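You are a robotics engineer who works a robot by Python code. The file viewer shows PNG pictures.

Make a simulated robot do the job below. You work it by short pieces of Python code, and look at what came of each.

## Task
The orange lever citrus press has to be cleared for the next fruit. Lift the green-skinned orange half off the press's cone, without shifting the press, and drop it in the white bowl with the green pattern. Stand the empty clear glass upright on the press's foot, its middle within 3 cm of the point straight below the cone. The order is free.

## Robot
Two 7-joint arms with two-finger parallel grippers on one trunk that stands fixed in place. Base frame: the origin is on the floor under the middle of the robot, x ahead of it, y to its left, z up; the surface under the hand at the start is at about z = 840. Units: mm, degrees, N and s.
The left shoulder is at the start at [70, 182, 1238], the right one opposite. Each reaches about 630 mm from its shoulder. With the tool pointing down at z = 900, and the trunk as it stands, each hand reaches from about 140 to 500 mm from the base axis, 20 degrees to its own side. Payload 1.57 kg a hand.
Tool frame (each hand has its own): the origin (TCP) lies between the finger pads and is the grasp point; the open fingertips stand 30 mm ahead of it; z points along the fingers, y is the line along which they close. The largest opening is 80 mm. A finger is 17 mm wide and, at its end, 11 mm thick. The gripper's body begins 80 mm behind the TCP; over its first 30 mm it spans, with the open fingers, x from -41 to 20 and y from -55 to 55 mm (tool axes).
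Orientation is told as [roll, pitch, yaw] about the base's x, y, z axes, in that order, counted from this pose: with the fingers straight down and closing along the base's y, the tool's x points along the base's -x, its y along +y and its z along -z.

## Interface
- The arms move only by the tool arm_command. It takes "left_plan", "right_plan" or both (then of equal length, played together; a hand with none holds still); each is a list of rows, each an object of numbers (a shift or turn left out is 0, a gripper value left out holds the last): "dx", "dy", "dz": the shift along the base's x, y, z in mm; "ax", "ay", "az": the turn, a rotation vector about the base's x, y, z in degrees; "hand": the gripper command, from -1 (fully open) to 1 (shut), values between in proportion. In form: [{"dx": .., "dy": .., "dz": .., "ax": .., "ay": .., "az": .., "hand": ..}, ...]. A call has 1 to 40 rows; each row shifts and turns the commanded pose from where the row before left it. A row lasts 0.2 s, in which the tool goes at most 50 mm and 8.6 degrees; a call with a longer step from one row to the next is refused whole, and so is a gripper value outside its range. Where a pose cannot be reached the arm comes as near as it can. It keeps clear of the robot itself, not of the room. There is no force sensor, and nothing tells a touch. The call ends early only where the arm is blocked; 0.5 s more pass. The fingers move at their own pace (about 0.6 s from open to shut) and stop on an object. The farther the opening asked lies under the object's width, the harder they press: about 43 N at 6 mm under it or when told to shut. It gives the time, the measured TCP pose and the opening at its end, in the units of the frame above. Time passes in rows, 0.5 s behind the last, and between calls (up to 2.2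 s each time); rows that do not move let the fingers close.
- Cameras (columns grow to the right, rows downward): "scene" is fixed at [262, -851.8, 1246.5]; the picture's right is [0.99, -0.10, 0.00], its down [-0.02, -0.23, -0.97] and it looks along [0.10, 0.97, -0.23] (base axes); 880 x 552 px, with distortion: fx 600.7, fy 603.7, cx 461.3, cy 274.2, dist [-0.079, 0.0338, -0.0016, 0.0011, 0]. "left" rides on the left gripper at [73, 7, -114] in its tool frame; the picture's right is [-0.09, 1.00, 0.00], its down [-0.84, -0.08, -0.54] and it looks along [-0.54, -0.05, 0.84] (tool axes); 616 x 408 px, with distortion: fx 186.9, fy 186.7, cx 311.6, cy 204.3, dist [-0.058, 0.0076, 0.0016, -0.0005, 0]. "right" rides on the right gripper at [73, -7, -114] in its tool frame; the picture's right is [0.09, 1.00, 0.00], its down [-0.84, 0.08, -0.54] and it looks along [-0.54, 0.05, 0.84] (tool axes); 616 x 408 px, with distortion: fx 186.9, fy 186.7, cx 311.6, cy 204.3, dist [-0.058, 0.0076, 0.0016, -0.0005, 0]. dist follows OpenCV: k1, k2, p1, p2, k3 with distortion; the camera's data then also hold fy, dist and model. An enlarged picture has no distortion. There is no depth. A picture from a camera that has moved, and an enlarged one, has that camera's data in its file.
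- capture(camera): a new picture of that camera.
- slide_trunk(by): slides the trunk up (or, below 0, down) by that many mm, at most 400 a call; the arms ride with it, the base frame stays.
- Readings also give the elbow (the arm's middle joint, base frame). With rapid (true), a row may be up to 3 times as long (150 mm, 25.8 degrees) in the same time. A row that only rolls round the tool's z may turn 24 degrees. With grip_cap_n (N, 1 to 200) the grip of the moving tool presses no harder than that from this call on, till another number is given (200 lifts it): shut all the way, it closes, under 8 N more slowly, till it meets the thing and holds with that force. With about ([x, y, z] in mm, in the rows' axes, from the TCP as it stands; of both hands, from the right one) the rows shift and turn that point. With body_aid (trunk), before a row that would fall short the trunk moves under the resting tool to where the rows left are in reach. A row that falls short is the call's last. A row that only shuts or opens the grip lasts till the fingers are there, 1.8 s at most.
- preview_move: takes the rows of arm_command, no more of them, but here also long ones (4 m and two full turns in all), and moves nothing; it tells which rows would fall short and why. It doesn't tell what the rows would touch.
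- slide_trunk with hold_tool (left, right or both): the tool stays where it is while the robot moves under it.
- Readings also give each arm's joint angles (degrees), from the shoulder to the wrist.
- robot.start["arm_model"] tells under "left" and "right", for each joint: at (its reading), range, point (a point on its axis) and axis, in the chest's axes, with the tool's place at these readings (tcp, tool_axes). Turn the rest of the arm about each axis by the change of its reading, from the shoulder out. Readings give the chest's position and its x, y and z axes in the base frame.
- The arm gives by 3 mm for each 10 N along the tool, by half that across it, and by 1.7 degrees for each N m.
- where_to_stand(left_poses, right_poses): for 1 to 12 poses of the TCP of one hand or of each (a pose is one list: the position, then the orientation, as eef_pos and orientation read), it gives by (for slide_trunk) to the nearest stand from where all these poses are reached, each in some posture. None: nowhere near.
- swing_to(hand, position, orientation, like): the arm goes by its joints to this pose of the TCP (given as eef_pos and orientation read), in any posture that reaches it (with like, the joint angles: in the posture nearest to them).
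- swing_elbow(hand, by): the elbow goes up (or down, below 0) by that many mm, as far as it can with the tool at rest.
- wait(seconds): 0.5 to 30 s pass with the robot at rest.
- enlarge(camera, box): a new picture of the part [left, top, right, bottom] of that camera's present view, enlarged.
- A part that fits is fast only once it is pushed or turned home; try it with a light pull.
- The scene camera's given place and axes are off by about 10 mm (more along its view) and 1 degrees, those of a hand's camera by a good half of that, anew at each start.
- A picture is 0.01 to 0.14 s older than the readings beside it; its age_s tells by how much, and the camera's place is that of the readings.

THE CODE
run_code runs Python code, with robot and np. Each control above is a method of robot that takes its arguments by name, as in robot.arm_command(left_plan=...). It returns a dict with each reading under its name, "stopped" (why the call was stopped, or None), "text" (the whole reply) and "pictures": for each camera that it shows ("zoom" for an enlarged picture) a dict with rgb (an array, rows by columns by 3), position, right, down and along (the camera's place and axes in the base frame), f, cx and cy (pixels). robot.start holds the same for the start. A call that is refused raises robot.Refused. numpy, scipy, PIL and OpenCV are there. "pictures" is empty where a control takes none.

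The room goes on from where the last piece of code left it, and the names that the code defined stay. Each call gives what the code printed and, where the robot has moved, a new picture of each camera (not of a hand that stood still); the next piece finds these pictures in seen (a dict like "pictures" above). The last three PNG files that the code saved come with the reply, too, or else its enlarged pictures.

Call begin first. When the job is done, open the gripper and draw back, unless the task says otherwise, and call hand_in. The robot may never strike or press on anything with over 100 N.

Request:
begin()

```text
The code runs in /workdir/runs/start0.
t: 0.0
left_eef_pos: [232.9, 235.0, 1264.1]
left_orientation: [0.0, 0.1, -0.1]
left_width: 80.0
left_joint angles: [2.0, 129.3, 41.3, 105.6, -36.7, 110.3, -139.5]
left_elbow: [82.0, 343.0, 1389.0]
right_eef_pos: [329.1, -17.4, 1214.0]
right_orientation: [0.0, 0.1, -0.1]
right_width: 79.9
right_joint angles: [124.0, 9.6, -86.8, 77.1, -58.5, 104.9, -107.3]
right_elbow: [251.1, -197.4, 1361.9]
trunk travel left (down, up): [-875.0, 65.0]
chest position: [2.9, 1.6, 1237.0]
chest axes: [[1.0, 0.0, -0.0019], [0.0, 1.0, -0.0012], [0.0019, 0.0012, 1.0]]
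at 0 s; pictures: scene, right, left
```

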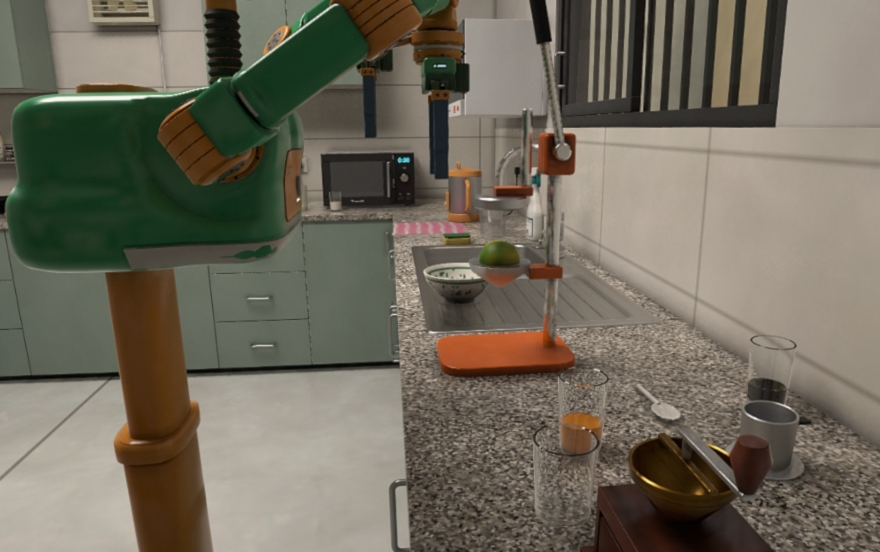

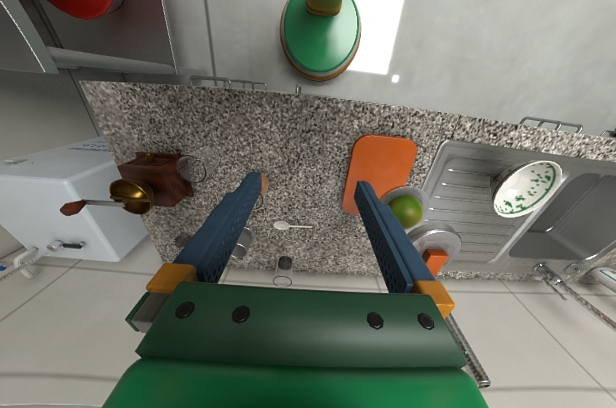

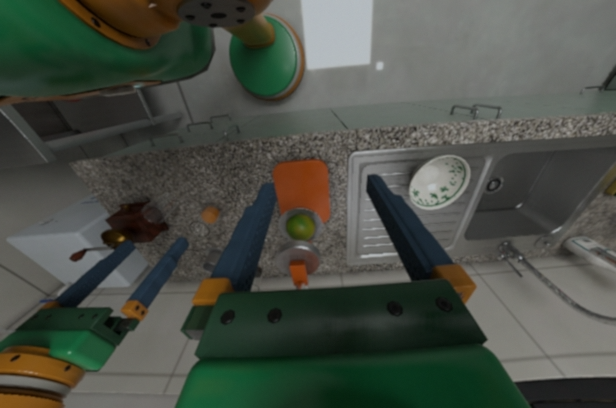

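```python
import json
print(robot.start.keys())
for k,p in robot.start['pictures'].items():
    print(k,{a:(b if a!='rgb' else b.shape) for a,b in p.items()})
print(robot.start['arm_model'])
z1=robot.enlarge(camera='scene',box=[400,120,660,400])
z2=robot.enlarge(camera='scene',box=[480,320,820,552])
z3=robot.enlarge(camera='right',box=[100,110,330,300])
print(z1['text'])
```

```text
dict_keys(['stopped', 'text', 't', 'left_eef_pos', 'left_orientation', 'left_width', 'left_joint angles', 'left_elbow', 'right_eef_pos', 'right_orientation', 'right_width', 'right_joint angles', 'right_elbow', 'trunk travel left (down, up)', 'chest position', 'chest axes', 'pictures', 'arm_model'])
scene {'position': array([ 262. , -851.8, 1246.5]), 'right': array([ 0.9945, -0.1048,  0.    ]), 'down': array([-0.0244, -0.2313, -0.9726]), 'along': array([ 0.1019,  0.9672, -0.2326]), 'f': 600.7, 'cx': 461.3, 'cy': 274.2, 'fy': 603.7, 'dist': array([-0.079 ,  0.0338, -0.0016,  0.0011,  0.    ]), 'model': 'radial', 'age_s': 0.014, 'rgb': (552, 880, 3)}
right {'position': array([ 257.7,  -24.1, 1329.3]), 'right': array([-9.330e-02,  9.956e-01, -6.000e-04]), 'down': array([0.8368, 0.0788, 0.5418]), 'along': array([ 0.5394,  0.05  , -0.8405]), 'f': 186.9, 'cx': 311.6, 'cy': 204.3, 'fy': 186.7, 'dist': array([-0.058 ,  0.0076,  0.0016, -0.0005,  0.    ]), 'model': 'radial', 'age_s': 0.04, 'rgb': (408, 616, 3)}
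left {'position': array([ 158.8,  242.4, 1378.2]), 'right': array([ 0.0926,  0.9957, -0.0012]), 'down': array([ 0.8368, -0.0771,  0.5422]), 'along': array([ 0.5397, -0.0512, -0.8403]), 'f': 186.9, 'cx': 311.6, 'cy': 204.3, 'fy': 186.7, 'dist': array([-0.058 ,  0.0076,  0.0016, -0.0005,  0.    ]), 'model': 'radial', 'age_s': 0.03, 'rgb': (408, 616, 3)}
{'left': {'at': [1.95, 129.26, 41.26, 105.55, -36.66, 110.27, -139.48], 'range': [[-66.0, 170.0], [-23.0, 147.0], [-147.0, 147.0], [2.0, 144.0], [-164.0, 164.0], [-115.0, 115.0], [-172.0, 172.0]], 'point': [[67.6, 128.3, 0.1], [67.6, 180.6, 0.1], [66.1, 231.3, 41.6], [79.1, 340.2, 150.5], [128.9, 315.0, 189.8], [226.5, 231.4, 237.4], [226.7, 231.4, 182.4]], 'axis': [[0.0, -1.0, -0.0012], [0.9994, 0.0, 0.036], [0.0228, -0.7736, -0.6333], [0.68, 0.4763, -0.5574], [-0.7121, 0.61, -0.3474], [0.6497, 0.7602, 0.003], [-0.0028, -0.0016, 1.0]], 'slides': [False, False, False, False, False, False, False], 'tcp': [227.1, 231.7, 27.4], 'tool_axes': [[-1.0, 0.0001, -0.0028], [0.0001, 1.0, 0.0016], [0.0028, 0.0016, -1.0]]}, 'right': {'at': [123.98, 9.63, -86.8, 77.12, -58.46, 104.9, -107.3], 'range': [[-66.0, 170.0], [-23.0, 147.0], [-147.0, 147.0], [2.0, 144.0], [-164.0, 164.0], [-115.0, 115.0], [-172.0, 172.0]], 'point': [[67.6, -131.2, -0.2], [67.6, -183.5, -0.3], [121.1, -194.5, 35.9], [248.3, -198.1, 123.5], [284.1, -147.2, 151.7], [323.3, -20.8, 187.4], [323.5, -20.7, 132.4]], 'axis': [[0.0, -1.0, -0.0012], [0.5605, 0.001, -0.8281], [0.8165, -0.1679, 0.5524], [-0.5674, -0.056, 0.8215], [0.2863, 0.922, 0.2606], [-0.9548, 0.2972, -0.0025], [0.0034, 0.0027, -1.0]], 'slides': [False, False, False, False, False, False, False], 'tcp': [324.1, -20.2, -22.6], 'tool_axes': [[-1.0, -0.0002, -0.0034], [-0.0002, 1.0, 0.0027], [0.0034, 0.0027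, -1.0]]}}
1.95 times; it has an f, cx and cy of its own
at 0 s; pictures: 002_zoom.png, 003_zoom.png, 004_zoom.png
```

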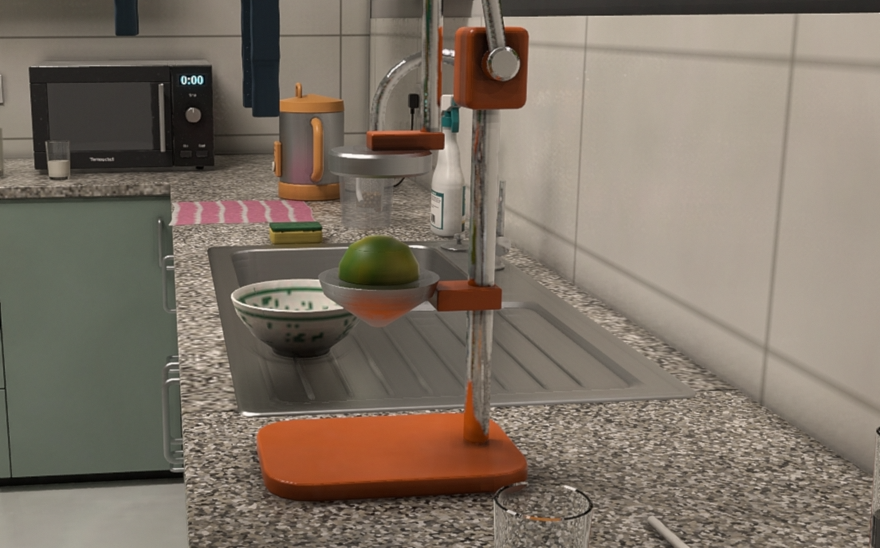

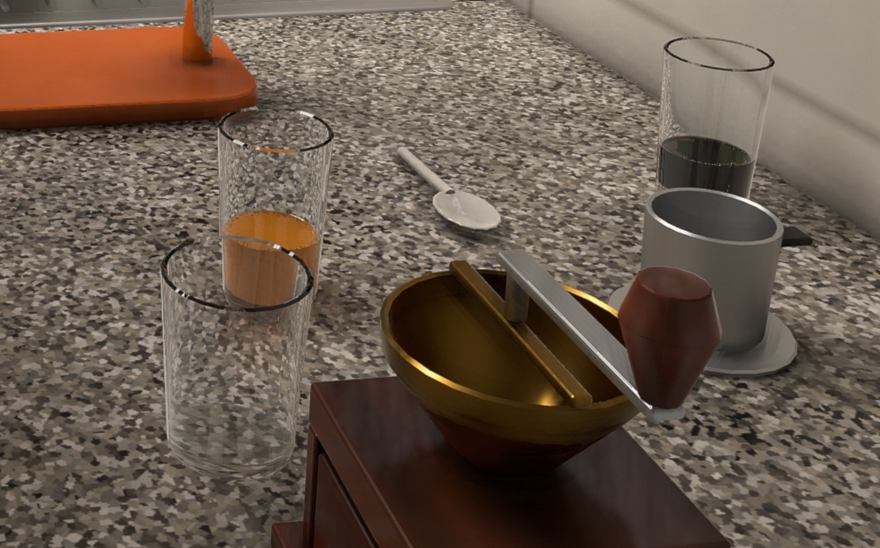

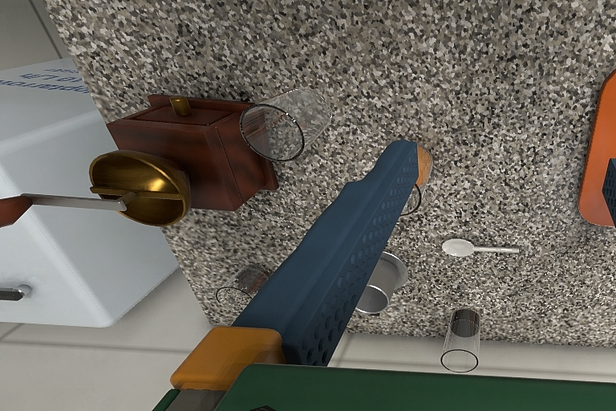

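```python
import cv2
from PIL import Image, ImageDraw
from scipy.spatial.transform import Rotation as Rot
np.set_printoptions(precision=1,suppress=True)
def Kmat(p): return np.array([[p['f'],0,p['cx']],[0,p.get('fy',p['f']),p['cy']],[0,0,1.]])
def dist(p):
    d=p.get('dist',None)
    return np.zeros(5) if d is None else np.array(d,float)
def Rm(p): return np.array([p['right'],p['down'],p['along']],float)
def ray(p,u,v):
    x=cv2.undistortPointsIter(np.array([[[u,v]]],float),Kmat(p),dist(p),None,None,(3,100,1e-9))[0,0]
    d=Rm(p).T@np.array([x[0],x[1],1]); return np.array(p['position'],float),d/np.linalg.norm(d)
def onz(p,u,v,z):
    o,d=ray(p,u,v); return o+d*(z-o[2])/d[2]
def onax(p,u,v,ax,val):
    o,d=ray(p,u,v); return o+d*(val-o[ax])/d[ax]
def proj(p,X):
    X=np.atleast_2d(np.array(X,float)); c=(X-np.array(p['position']))@Rm(p).T
    return cv2.projectPoints(c,np.zeros(3),np.zeros(3),Kmat(p),dist(p))[0][:,0,:]
def tri(*obs):
    A=np.zeros((3,3));b=np.zeros(3);rs=[]
    for p,u,v in obs:
        o,d=ray(p,u,v);M=np.eye(3)-np.outer(d,d);A+=M;b+=M@o;rs.append((o,M))
    X=np.linalg.solve(A,b); return X,[round(float(np.linalg.norm(M@(X-o))),1) for o,M in rs]
S0=robot.start['pictures']
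Z1=z1['pictures']['zoom'];Z2=z2['pictures']['zoom'];Z3=z3['pictures']['zoom']
print({a:b for a,b in Z1.items() if a!='rgb'})
Z4=robot.enlarge(camera='right',box=[330,120,490,290])['pictures']['zoom']
Z5=robot.enlarge(camera='left',box=[240,150,370,300])['pictures']['zoom']
Z6=robot.enlarge(camera='left',box=[90,170,250,280])['pictures']['zoom']
print('orange',tri((S0['scene'],499,257),(S0['right'],405,211),(S0['left'],300,227)))
print('bowl',tri((S0['scene'],457,273),(S0['right'],527,189),(S0['left'],440,182)))
print('glass rim',tri((Z2,237,273),(Z3,272,132)))
```

```text
{'position': array([ 262. , -851.8, 1246.5]), 'right': array([ 1. , -0.1,  0. ]), 'down': array([-0. , -0.2, -1. ]), 'along': array([ 0.1,  1. , -0.2]), 'f': 1168.8, 'cx': 304.4, 'cy': 301.5, 'age_s': 0.014}
orange (array([ 444.7,  184.2, 1027.8]), [5.9, 5.8, 3.2])
bowl (array([413.5, 582. , 908.5]), [11.6, 8.1, 4.4])
glass rim (array([ 438. , -287.3,  928.3]), [4.0, 4.0])
at 0 s; pictures: 005_zoom.png, 006_zoom.png, 007_zoom.png
```

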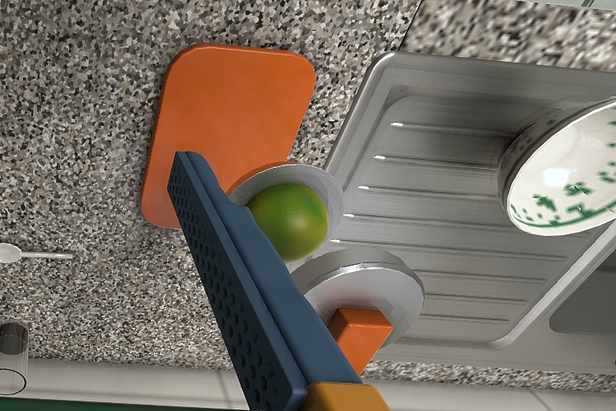

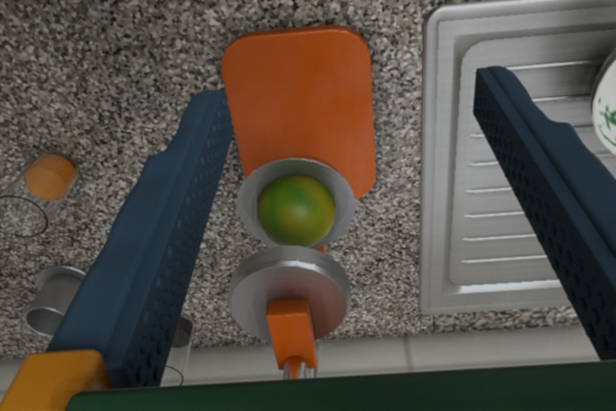

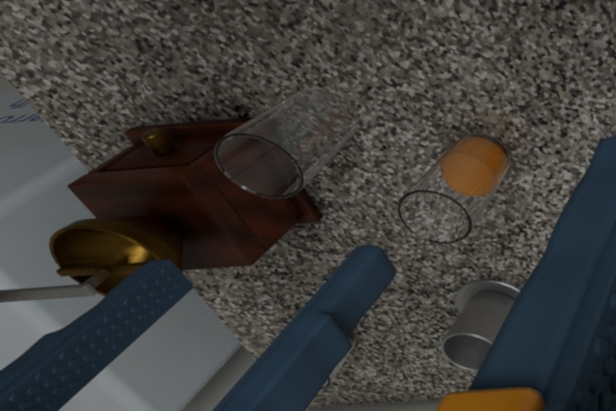

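```python
Z7=robot.enlarge(camera='scene',box=[440,175,590,300])['pictures']['zoom']
Z8=robot.enlarge(camera='scene',box=[420,0,620,210])['pictures']['zoom']
Z9=robot.enlarge(camera='left',box=[265,195,335,295])['pictures']['zoom']
for nm,(u,v) in dict(top=(379,235),rimL=(319,279),rimR=(439,279),tip=(381,326),orL=(339,275),orR=(420,275),discL=(328,158),discR=(434,158),discB=(381,178),footL=(257,432),footFL=(285,497)).items():
    print(nm,onax(Z1,u,v,1,184))
```

```text
top [ 439.4  184.  1057.9]
rimL [ 384.5  184.  1018.2]
rimR [ 496.1  184.  1015.6]
tip [442.6 184.  972.2]
orL [ 402.9  184.  1021.5]
orR [ 478.2  184.  1019.8]
discL [ 392.3  184.  1128.5]
discR [ 488.5  184.  1127.4]
discB [ 440.4  184.  1109.9]
footL [326.5 184.  872.8]
footFL [352.5 184.  806.4]
at 0 s; pictures: 008_zoom.png, 009_zoom.png, 010_zoom.png
```

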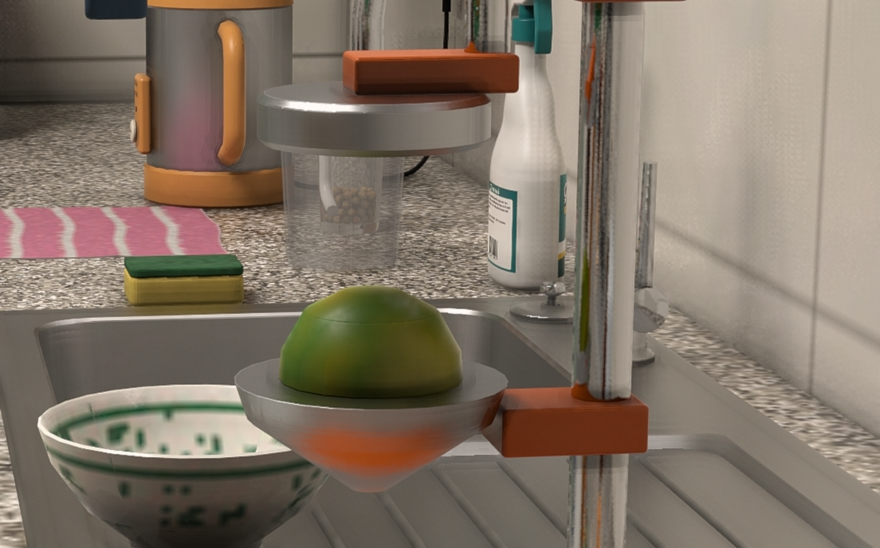

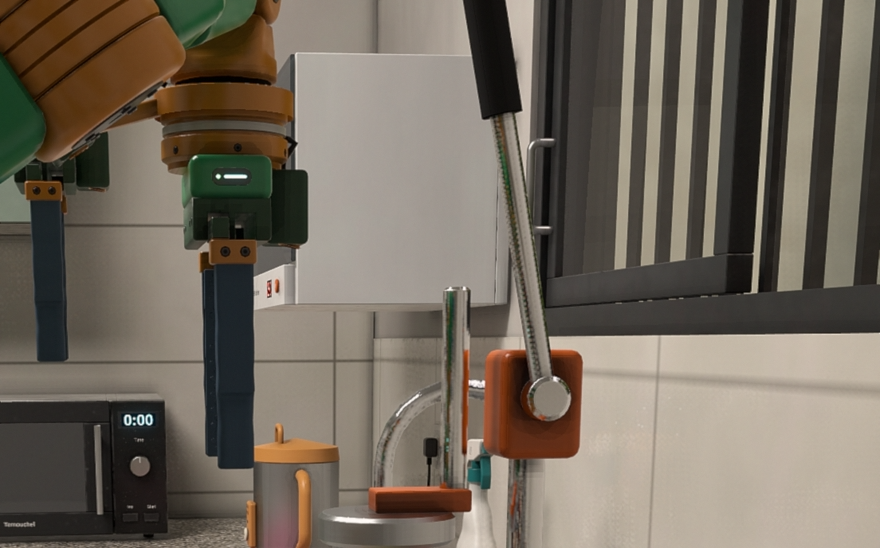

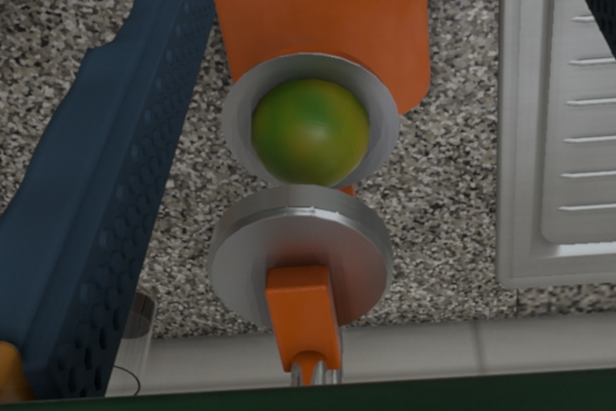

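```python
ST=dict(robot.start)
R0=np.diag([-1.,1,-1])
def Rtool(o): return Rot.from_euler('xyz',o,degrees=True).as_matrix()@R0
def eul(R): return Rot.from_matrix(R@R0.T).as_euler('xyz',degrees=True)
def upd(r):
    for k,v in r.items():
        if k not in('pictures',): ST[k]=v
    return r
def rows_to(hand,pos=None,R=None,step=30,astep=6,grip=None,frm=None):
    p0=np.array(ST[hand+'_eef_pos'],float) if frm is None else np.array(frm[0],float)
    Ra=Rtool(ST[hand+'_orientation']) if frm is None else frm[1]
    d=np.zeros(3) if pos is None else np.array(pos,float)-p0
    rv=np.zeros(3) if R is None else Rot.from_matrix(R@Ra.T).as_rotvec(degrees=True)
    n=int(max(1,np.ceil(np.linalg.norm(d)/step),np.ceil(np.linalg.norm(rv)/astep)))
    row=dict(dx=d[0]/n,dy=d[1]/n,dz=d[2]/n,ax=rv[0]/n,ay=rv[1]/n,az=rv[2]/n)
    row={k:float(v) for k,v in row.items()}
    if grip is not None: row['hand']=grip
    return [dict(row) for _ in range(n)]
def show(hand):
    print(hand,np.array(ST[hand+'_eef_pos']),np.array(ST[hand+'_orientation']),'w',ST[hand+'_width'],'j',np.array(ST[hand+'_joint angles']),'elb',np.array(ST[hand+'_elbow']),'chest',ST['chest position'],'stopped',ST['stopped'])
def go(hand,pos=None,R=None,step=30,astep=6,grip=None,**kw):
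    rows=rows_to(hand,pos,R,step,astep,grip)
    r=upd(robot.arm_command(**{hand+'_plan':rows},**kw)); show(hand); return r
VIEWS=[]
def snap(cam):
    r=robot.capture(camera=cam); p=r['pictures'][cam]
    if cam!='scene': p['tcp']=np.array(r.get(cam+'_eef_pos',ST[cam+'_eef_pos'])); p['ori']=np.array(r.get(cam+'_orientation',ST[cam+'_orientation']))
    p['cam']=cam; VIEWS.append(p); return p
def zoom(cam,box):
    p=robot.enlarge(camera=cam,box=[int(b) for b in box])['pictures']['zoom']; p['cam']=cam; return p
print(robot.preview_move(right_plan=rows_to('right',[330,-260,1100]))['text'])
r=go('right',[330,-260,1100])
print(r['text'])
RA=snap('right')
RAz=zoom('right',[200,110,420,270])
```

```text
every row is in reach
right [ 328.2 -260.1 1102. ] [ 0.   0.2 -0.1] w 79.9 j [ 109.2   68.4  -93.6  109.7  -78.4  101.  -137.8] elb [ 166.7 -377.  1270. ] chest [2.3, -0.3, 1236.6] stopped None
t: 2.9
left_eef_pos: [232.8, 233.0, 1263.8]
left_orientation: [0.0, 0.1, -0.1]
left_width: 80.0
left_joint angles: [1.8, 129.2, 41.2, 105.3, -36.7, 110.4, -139.7]
left_elbow: [80.9, 342.5, 1384.6]
right_eef_pos: [328.2, -260.1, 1102.0]
right_orientation: [0.0, 0.2, -0.1]
right_width: 79.9
right_joint angles: [109.2, 68.4, -93.6, 109.7, -78.4, 101.0, -137.8]
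right_elbow: [166.7, -377.0, 1270.0]
right joints allow a turn about the tool's z of: [310.0, -30.0]
trunk travel left (down, up): [-875.0, 65.0]
chest position: [2.3, -0.3, 1236.6]
chest axes: [[1.0, 0.0, -0.0016], [0.0, 1.0, 0.0004], [0.0016, -0.0004, 1.0]]
at 3 s; pictures: scene, right, 014_zoom.png
```

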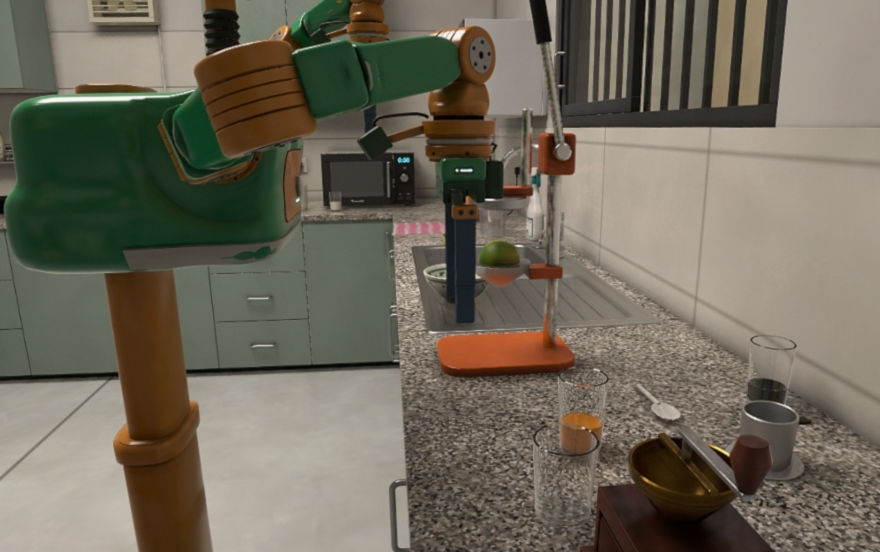

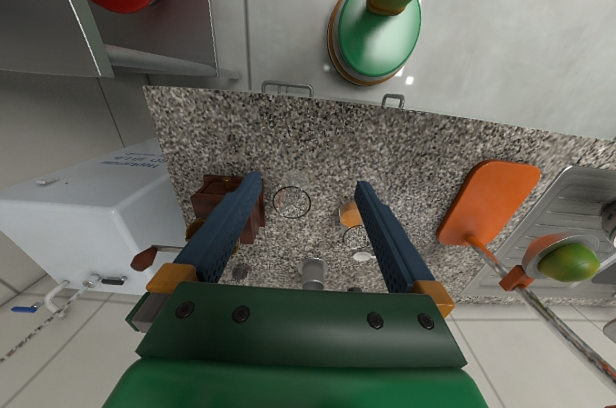

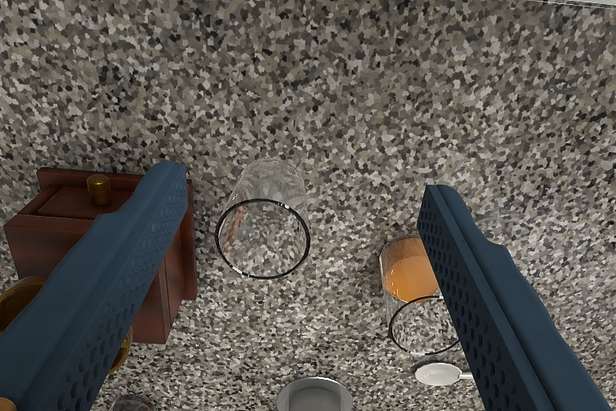

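```python
G1=zoom('scene',[340,20,560,340])
print(onax(G1,0,0,1,-260))
def shot(cam):
    p=snap(cam)
    zs=[zoom(cam,b) for b in ([0,0,330,220],[286,0,616,220],[140,90,476,300])]
    p['zs']=zs; return p
Image.fromarray(G1['rgb']).save('g1.png')
shot('right'); shot('left')
go('right',[300,-160,1080]); shot('right')
go('right',[300,-330,1080],Rtool([0,-15,10])); shot('right')
Image.fromarray(VIEWS[-1]['zs'][2]['rgb']).save('v2.png')
Image.fromarray(VIEWS[-2]['zs'][2]['rgb']).save('v1.png')
```

```text
[  83.8 -260.  1343.7]
right [ 300.2 -161.1 1080.2] [-0.2  0.   0. ] w 79.9 j [ 107.3   53.5  -95.3  124.9  -76.8   91.5 -108.9] elb [ 211.5 -343.3 1279.4] chest [1.1, 1.0, 1236.9] stopped None
right [ 302.7 -332.5 1077.6] [  0.5 -15.1  10.1] w 79.9 j [ 105.    98.8  -91.3  121.9  -87.8   87.8 -166.7] elb [  58.8 -402.6 1234.7] chest [1.4, -1.0, 1237.7] stopped None
at 6 s; pictures: scene, right, g1.png, v2.png, v1.png
```

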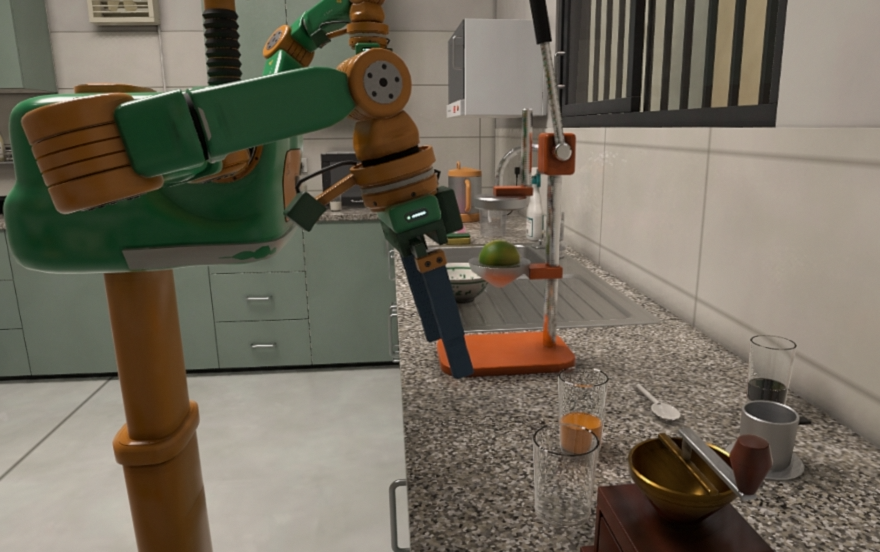

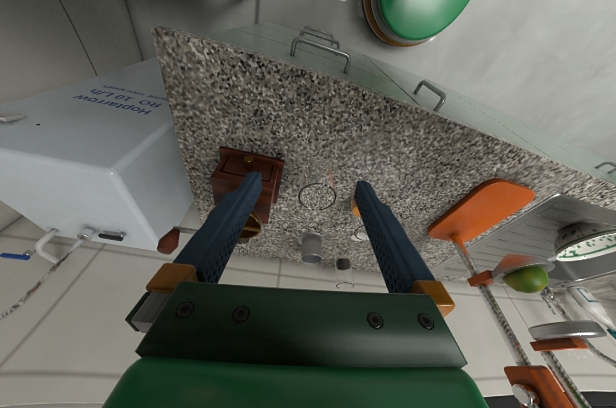

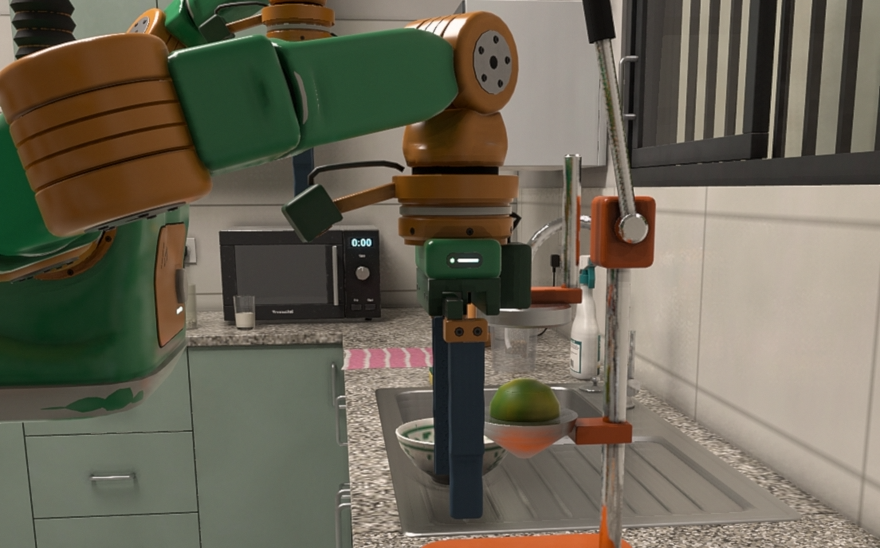

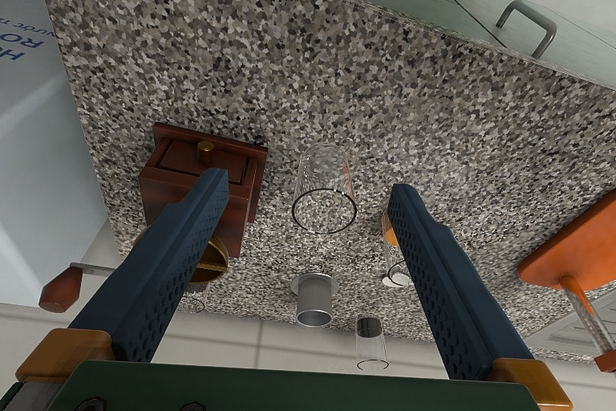

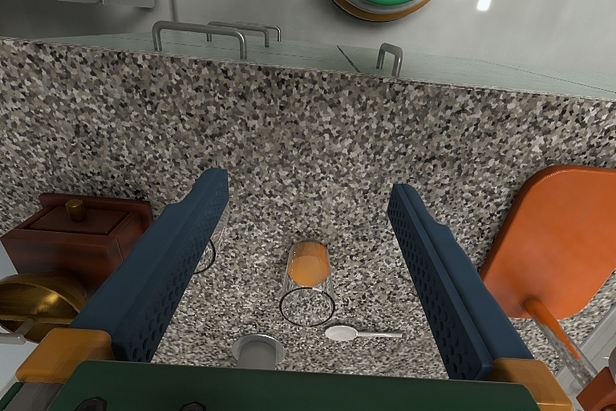

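```python
def pv(hand,pos=None,R=None,**kw):
    t=robot.preview_move(**{hand+'_plan':rows_to(hand,pos,R,**kw)})['text']; print(t); return t.startswith('every row')
if pv('right',[320,-200,1080],Rtool([0,0,50])):
    go('right',[320,-200,1080],Rtool([0,0,50])); shot('right')
if pv('left',[290,330,1100],Rtool([0,0,0])):
    go('left',[290,330,1100],Rtool([0,0,0])); shot('left')
    Image.fromarray(VIEWS[-1]['rgb']).save('v1.png')
if pv('left',[290,480,1080],Rtool([0,-15,0])):
    go('left',[290,480,1080],Rtool([0,-15,0])); shot('left')
    Image.fromarray(VIEWS[-1]['zs'][2]['rgb']).save('v2.png')
```

```text
every row is in reach
right [ 315.2 -197.  1081.2] [-0.5  0.1 49.7] w 79.9 j [ 108.8   59.7  -96.9  119.7  -77.7   93.5 -170. ] elb [ 191.6 -355.7 1272.1] chest [1.5, 0.1, 1234.0] stopped None
every row is in reach
left [ 291.   330.9 1101.9] [ 0.   0.1 -0.1] w 80.0 j [  -8.9  101.2   21.5  110.9  -75.2   97.3 -155.2] elb [  97.1  395.4 1280.5] chest [2.0, 0.6, 1234.0] stopped None
left hand would fall short: row 3, 4, 5, 6 (row 3: joint 7 at its end (1 is at the shoulder); short by 8.0 mm and 1.0 degrees; another posture of the arm reaches the last pose; with body_aid the robot looks for a place from which the rows are in reach)
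at 10 s; pictures: scene, right, left, v1.png
```

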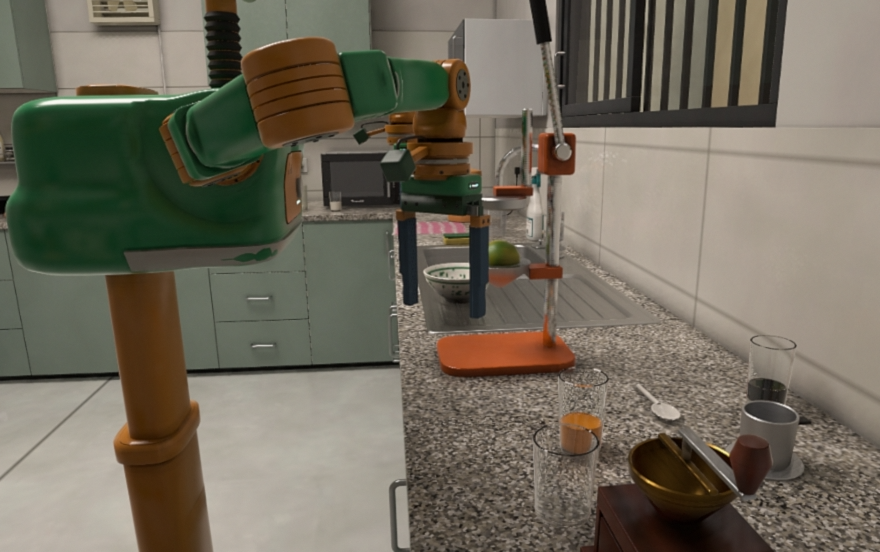

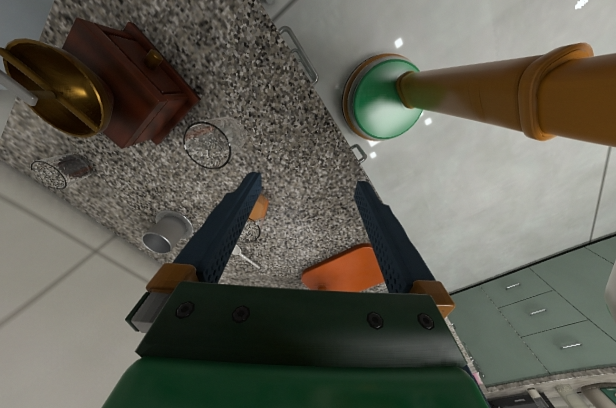

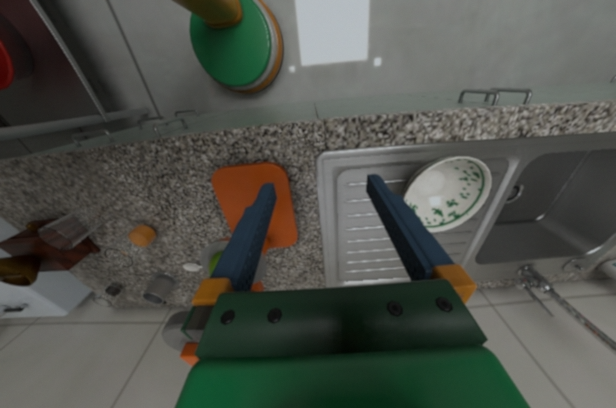

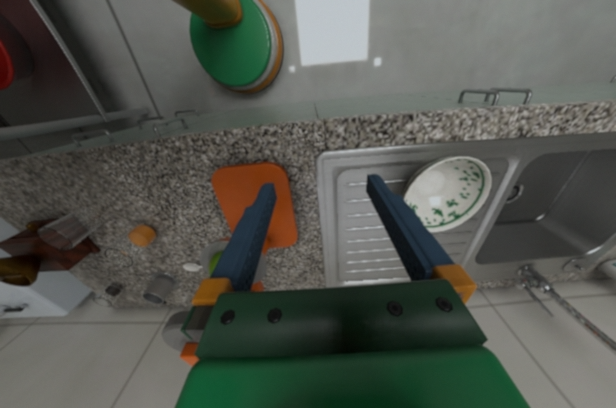

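```python
if pv('left',[280,190,1100],Rtool([0,0,-20])):
    go('left',[280,190,1100],Rtool([0,0,-20])); shot('left')
    Image.fromarray(VIEWS[-1]['zs'][2]['rgb']).save('v1.png')
if pv('left',[290,380,1090],Rtool([0,-10,-70])):
    go('left',[290,380,1090],Rtool([0,-10,-70])); shot('left')
    Image.fromarray(VIEWS[-1]['zs'][2]['rgb']).save('v2.png')
print([(v['cam'],v.get('tcp')) for v in VIEWS])
```

```text
every row is in reach
left [ 279.7  188.2 1099.6] [  0.3  -0.1 -19.7] w 80.0 j [ -26.7  130.    38.3  129.7  -59.6   71.9 -142.7] elb [ 153.8  338.  1361.1] chest [2.0, -0.2, 1234.0] stopped None
left hand would fall short: row 4, 5, 6, 7, 8, 9 (row 4: joint 7 at its end (1 is at the shoulder); short by 18.0 mm and 5.0 degrees; another posture of the arm reaches the last pose; with body_aid the robot looks for a place from which the rows are in reach)
[('right', array([ 328.2, -260.1, 1102. ])), ('right', array([ 328.2, -260.1, 1102. ])), ('left', array([ 232.8,  233. , 1263.8])), ('right', array([ 300.2, -161.1, 1080.2])), ('right', array([ 302.7, -332.5, 1077.6])), ('right', array([ 315.2, -197. , 1081.2])), ('left', array([ 291. ,  330.9, 1101.9])), ('left', array([ 279.7,  188.2, 1099.6]))]
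at 12 s; pictures: scene, left, v1.png
```

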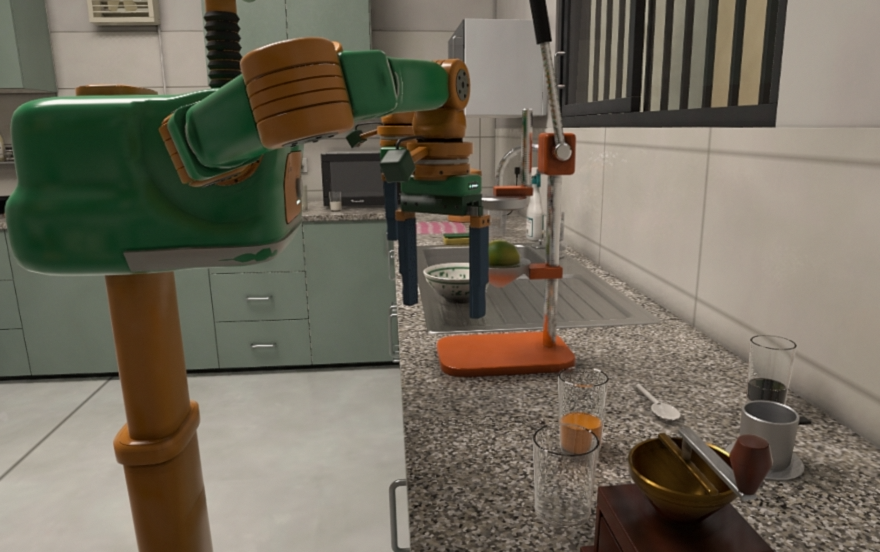

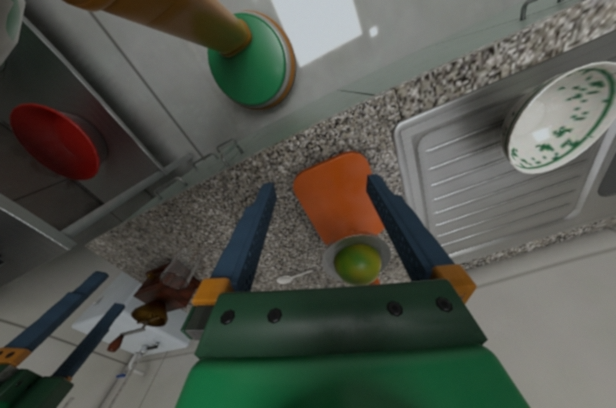

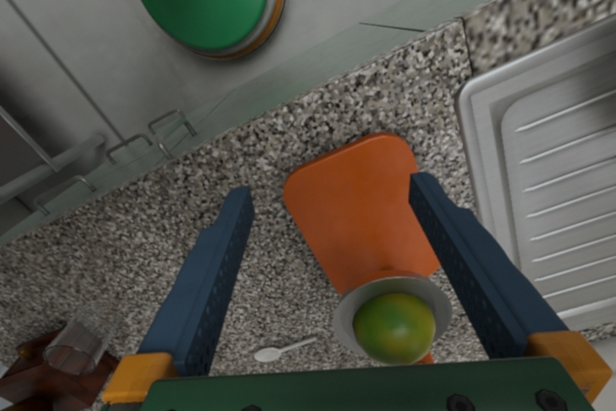

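```python
from scipy.optimize import least_squares
from scipy import ndimage as ndi
SC=snap('scene'); SC['zs']=[zoom('scene',b) for b in ([390,300,640,460],[390,400,640,552],[600,300,850,460])]
X0,X1,Y0,Y1=260,800,-520,380
gx,gy=np.meshgrid(np.arange(X0,X1,1.),np.arange(Y0,Y1,1.),indexing='ij')
def ortho(p,z=840):
    P=np.stack([gx,gy,np.full_like(gx,z)],-1).reshape(-1,3)
    c=(P-p['position'])@Rm(p).T
    u=(c[:,0]/c[:,2]*p['f']+p['cx']).reshape(gx.shape).astype(np.float32); v=(c[:,1]/c[:,2]*p['f']+p['cy']).reshape(gx.shape).astype(np.float32)
    im=cv2.remap(p['rgb'],u,v,cv2.INTER_LINEAR)
    h,w=p['rgb'].shape[:2]
    m=(u>1)&(u<w-2)&(v>1)&(v<h-2)&(c[:,2].reshape(gx.shape)>0)
    im[~m]=0
    return im,m
VS=[v for v in VIEWS if 'zs' in v]
def mosaic(v):
    out=np.zeros(gx.shape+(3,),np.uint8);M=np.zeros(gx.shape,bool)
    for z in v['zs'][::-1]:
        im,m=ortho(z); out[m]=im[m]; M|=m
    return out,M
OR=[mosaic(v) for v in VS]
print([v['cam'] for v in VS]); print([ (k,v) for k,v in VS[0]['zs'][0].items() if k!='rgb'])
Image.fromarray(np.vstack([np.hstack([OR[0][0],OR[2][0]]),np.hstack([OR[6][0],OR[7][0]])])).save('o.png')
```

```text
['right', 'left', 'right', 'right', 'right', 'left', 'left', 'scene']
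[('position', array([ 256. , -267.2, 1215.5])), ('right', array([-0.1,  1. ,  0. ])), ('down', array([0.8, 0.1, 0.5])), ('along', array([ 0.5,  0.1, -0.8])), ('f', 311.3), ('cx', 582.7), ('cy', 382.7), ('age_s', 0.044), ('cam', 'right')]
at 12 s; pictures: o.png
```

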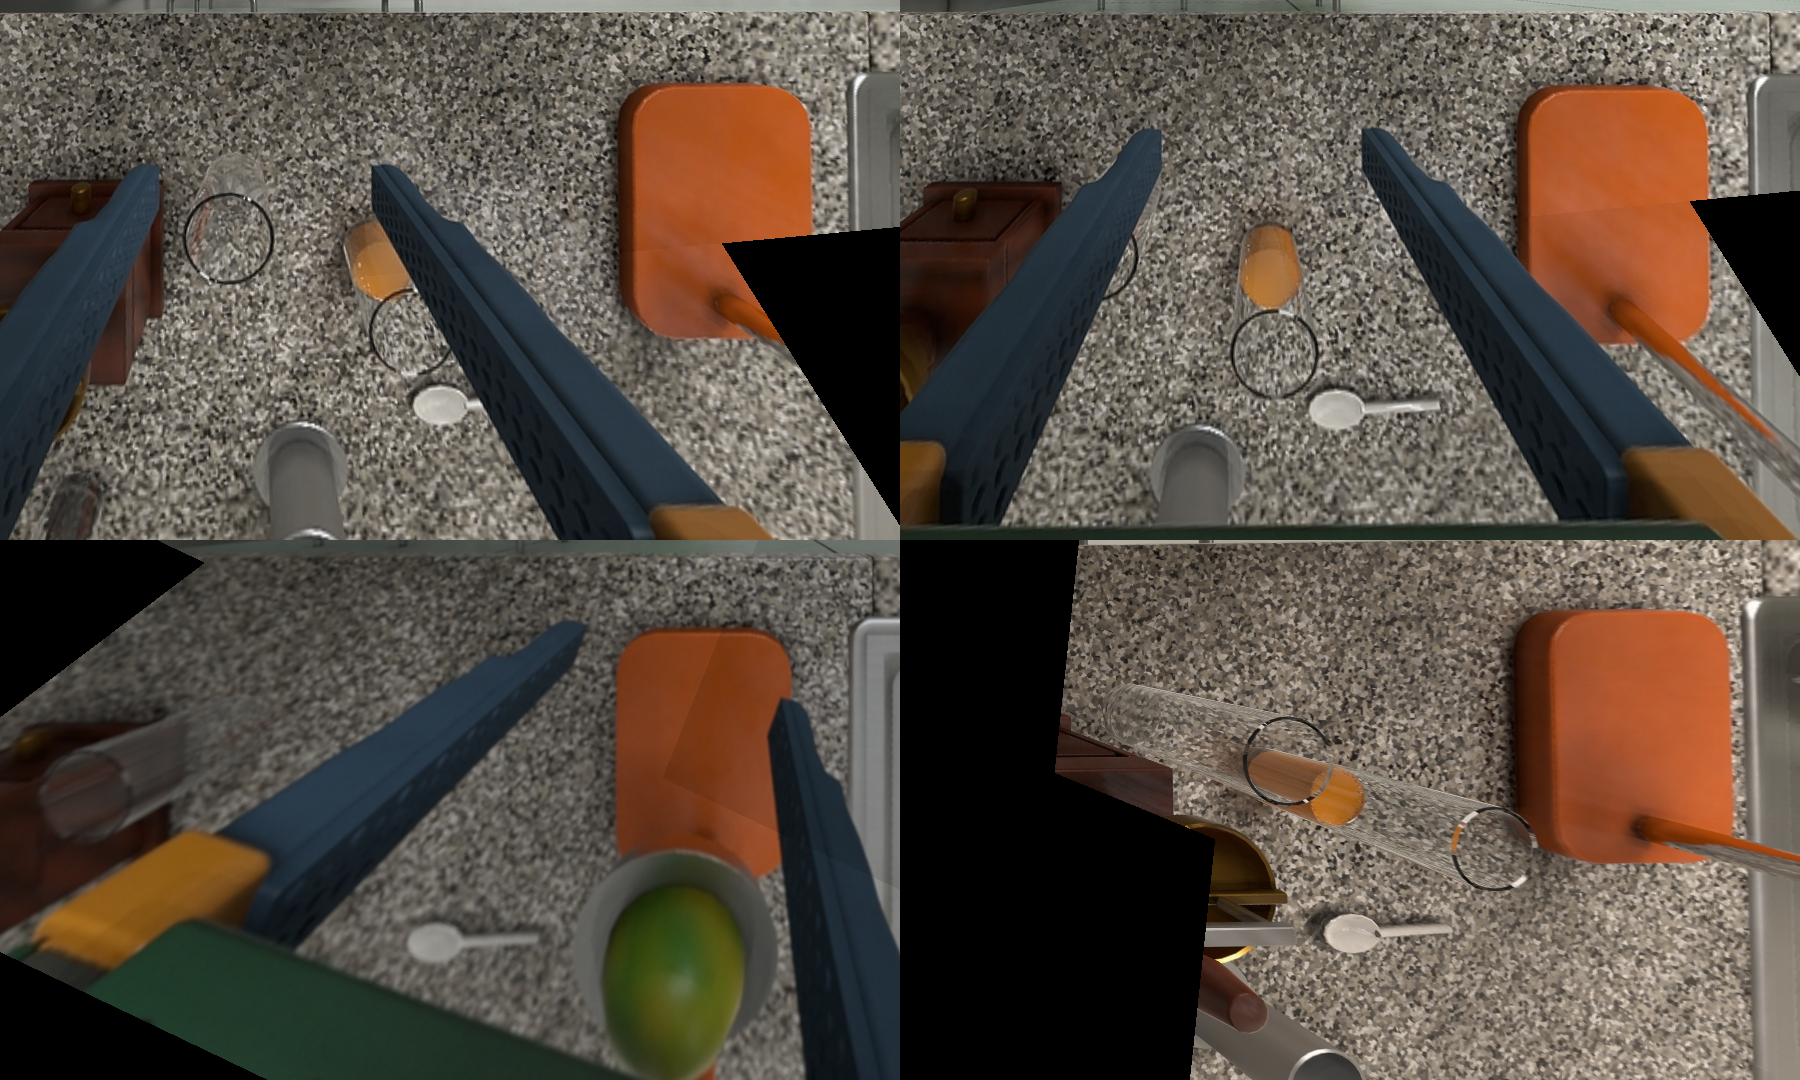

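```python
def prep(im,M):
    g=cv2.cvtColor(im,cv2.COLOR_RGB2GRAY).astype(np.float32)
    hsv=cv2.cvtColor(cv2.GaussianBlur(im,(0,0),2),cv2.COLOR_RGB2HSV)
    ok=M&(hsv[...,1]<75)
    return cv2.GaussianBlur(g,(0,0),1.0)-cv2.GaussianBlur(g,(0,0),6),ok
PR=[prep(*o) for o in OR]
def match(i,j,h=16,s=28):
    a,ma=PR[i];b,mb=PR[j];out=[]
    for r in range(h+16,a.shape[0]-h-s,28):
        for c in range(h+s,a.shape[1]-h-s,28):
            if not ma[r-h:r+h+1,c-h:c+h+1].all() or not mb[r,c]: continue
            t=a[r-h:r+h+1,c-h:c+h+1]
            if t.std()<5: continue
            r0=max(0,r-h-s); c0=c-h-s
            res=cv2.matchTemplate(b[r0:r+h+s+1,c0:c+h+s+1],t,cv2.TM_CCOEFF_NORMED)
            _,mx,_,(xc,yr)=cv2.minMaxLoc(res)
            if mx<0.62 or not(0<xc<res.shape[1]-1 and 0<yr<res.shape[0]-1): continue
            r2=res.copy(); r2[max(0,yr-4):yr+5,max(0,xc-4):xc+5]=0
            if r2.max()>mx-0.2: continue
            dx=0.5*(res[yr,xc-1]-res[yr,xc+1])/(res[yr,xc-1]-2*mx+res[yr,xc+1]); dy=0.5*(res[yr-1,xc]-res[yr+1,xc])/(res[yr-1,xc]-2*mx+res[yr+1,xc])
            out.append([X0+r,Y0+c,X0+r0+yr+dy+h,Y0+c0+xc+dx+h])
    return np.array(out)
MT={}
for i in range(len(VS)):
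    for j in range(i+1,len(VS)):
        m=match(i,j)
        if len(m)>4: MT[i,j]=m
print({k:len(v) for k,v in MT.items()})
def corr(p,x):
    R=Rm(p); R2=(R.T@Rot.from_rotvec(x[3:],degrees=True).as_matrix()).T
    return np.array(p['position'])+R.T@x[:3],R2
ci={'right':0,'left':1,'scene':2}
def remap(i,xy,prm):
    p=VS[i]; x=prm[6*ci[p['cam']]:][:6].copy()
    x=x+prm[19+6*i:][:6]
    o,R2=corr(p,x)
    d=(np.c_[xy,np.full(len(xy),840.)]-p['position'])@Rm(p).T@R2
    return (o+d*((840+prm[18]-o[2])/d[:,2])[:,None])[:,:2]
def resid(prm):
    r=[]
    for (i,j),m in MT.items():
        r.append((remap(i,m[:,:2],prm)-remap(j,m[:,2:],prm)).ravel()/1.0/np.sqrt(max(1,len(m)/20)))
    r.append(prm[:18]/np.array([4,4,4,.4,.4,.4]*2+[7,7,12,.7,.7,.7])); r.append(prm[18:19]/15)
    r.append(prm[19:]/np.array([.6,.6,.6,.1,.1,.1]*len(VS)))
    return np.concatenate(r)
sol=least_squares(resid,np.zeros(19+6*len(VS)),loss='soft_l1')
PRM=sol.x
np.set_printoptions(precision=2,suppress=True)
print(PRM[:18].reshape(3,6),840+PRM[18]); print(PRM[19:].reshape(-1,6))
print('sd',np.sqrt(np.diag(np.linalg.inv(sol.jac.T@sol.jac)))[:19])
print({k:round(float(np.median(np.linalg.norm(remap(k[0],m[:,:2],PRM)-remap(k[1],m[:,2:],PRM),axis=1))),2) for k,m in MT.items()})
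```

```text
{(0, 1): 192, (0, 2): 197, (0, 3): 235, (0, 4): 177, (0, 5): 180, (0, 6): 125, (0, 7): 147, (1, 2): 179, (1, 3): 195, (1, 4): 155, (1, 5): 176, (1, 6): 124, (1, 7): 124, (2, 3): 183, (2, 4): 159, (2, 5): 155, (2, 6): 133, (2, 7): 119, (3, 4): 157, (3, 5): 184, (3, 6): 127, (3, 7): 144, (4, 5): 128, (4, 6): 115, (4, 7): 110, (5, 6): 139, (5, 7): 150, (6, 7): 101}
[[  2.68   0.09   1.15   0.49  -0.13   0.08]
 [-12.39  -0.36  -4.47  -0.05   0.35   0.07]
 [  0.04  -2.54  15.1   -0.11   0.66   0.45]] 841.1556999089637
[[-0.81  1.36 -0.13  0.02 -0.02  0.  ]
 [ 0.45  0.24  0.03 -0.04  0.    0.04]
 [ 0.09 -0.1  -0.13 -0.   -0.06 -0.04]
 [ 0.64 -0.49  0.25 -0.02  0.06  0.01]
 [ 0.   -0.07  0.05  0.03  0.01  0.04]
 [-0.45  0.02 -0.24  0.07 -0.05 -0.09]
 [-0.09 -0.27  0.13 -0.02  0.07  0.04]
 [ 0.   -0.02  0.02 -0.    0.01  0.01]]
sd [0.99 1.49 2.14 0.06 0.11 0.13 1.65 1.81 2.29 0.07 0.11 0.15 2.24 2.43
 2.73 0.1  0.18 0.11 2.51]
{(0, 1): 0.14, (0, 2): 0.08, (0, 3): 0.09, (0, 4): 0.13, (0, 5): 0.12, (0, 6): 0.17, (0, 7): 0.11, (1, 2): 0.13, (1, 3): 0.15, (1, 4): 0.2, (1, 5): 0.11, (1, 6): 0.18, (1, 7): 0.17, (2, 3): 0.06, (2, 4): 0.14, (2, 5): 0.11, (2, 6): 0.15, (2, 7): 0.11, (3, 4): 0.14, (3, 5): 0.13, (3, 6): 0.17, (3, 7): 0.11, (4, 5): 0.15, (4, 6): 0.16, (4, 7): 0.11, (5, 6): 0.13, (5, 7): 0.14, (6, 7): 0.2}
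at 12 s; pictures: none, as the robot has not moved
```

```python
def fix(p,i=None):
    x=PRM[6*ci[p['cam']]:][:6].copy()
    if i is not None: x=x+PRM[19+6*i:][:6]
    o,R2=corr(p,x); q=dict(p); q['position']=o; q['right'],q['down'],q['along']=R2; return q
def draw(p,curves,name,scale=2,col=(255,0,255)):
    im=Image.fromarray(p['rgb']).resize((p['rgb'].shape[1]*scale,p['rgb'].shape[0]*scale),Image.LANCZOS); d=ImageDraw.Draw(im)
    for c in curves:
        uv=(proj(p,c)+0.5)*scale-0.5
        if len(uv)==1: d.ellipse([uv[0,0]-3,uv[0,1]-3,uv[0,0]+3,uv[0,1]+3],outline=col)
        else: d.line([tuple(x) for x in uv],fill=col,width=1)
    if name: im.save(name)
    return im
def fingers(hand,w=None):
    R=Rtool(ST[hand+'_orientation']);t=np.array(ST[hand+'_eef_pos']); w=ST[hand+'_width'] if w is None else w
    return [np.array([[8.5,s*w/2,-30],[8.5,s*w/2,30],[-8.5,s*w/2,30],[-8.5,s*w/2,-30]])@R.T+t for s in(-1,1)]
for h in('left','right'):
    snap(h)
    z=zoom(h,[235,155,400,265]); draw(fix(z),fingers(h),h+'.png')
```

```text
at 12 s; pictures: left.png, right.png
```

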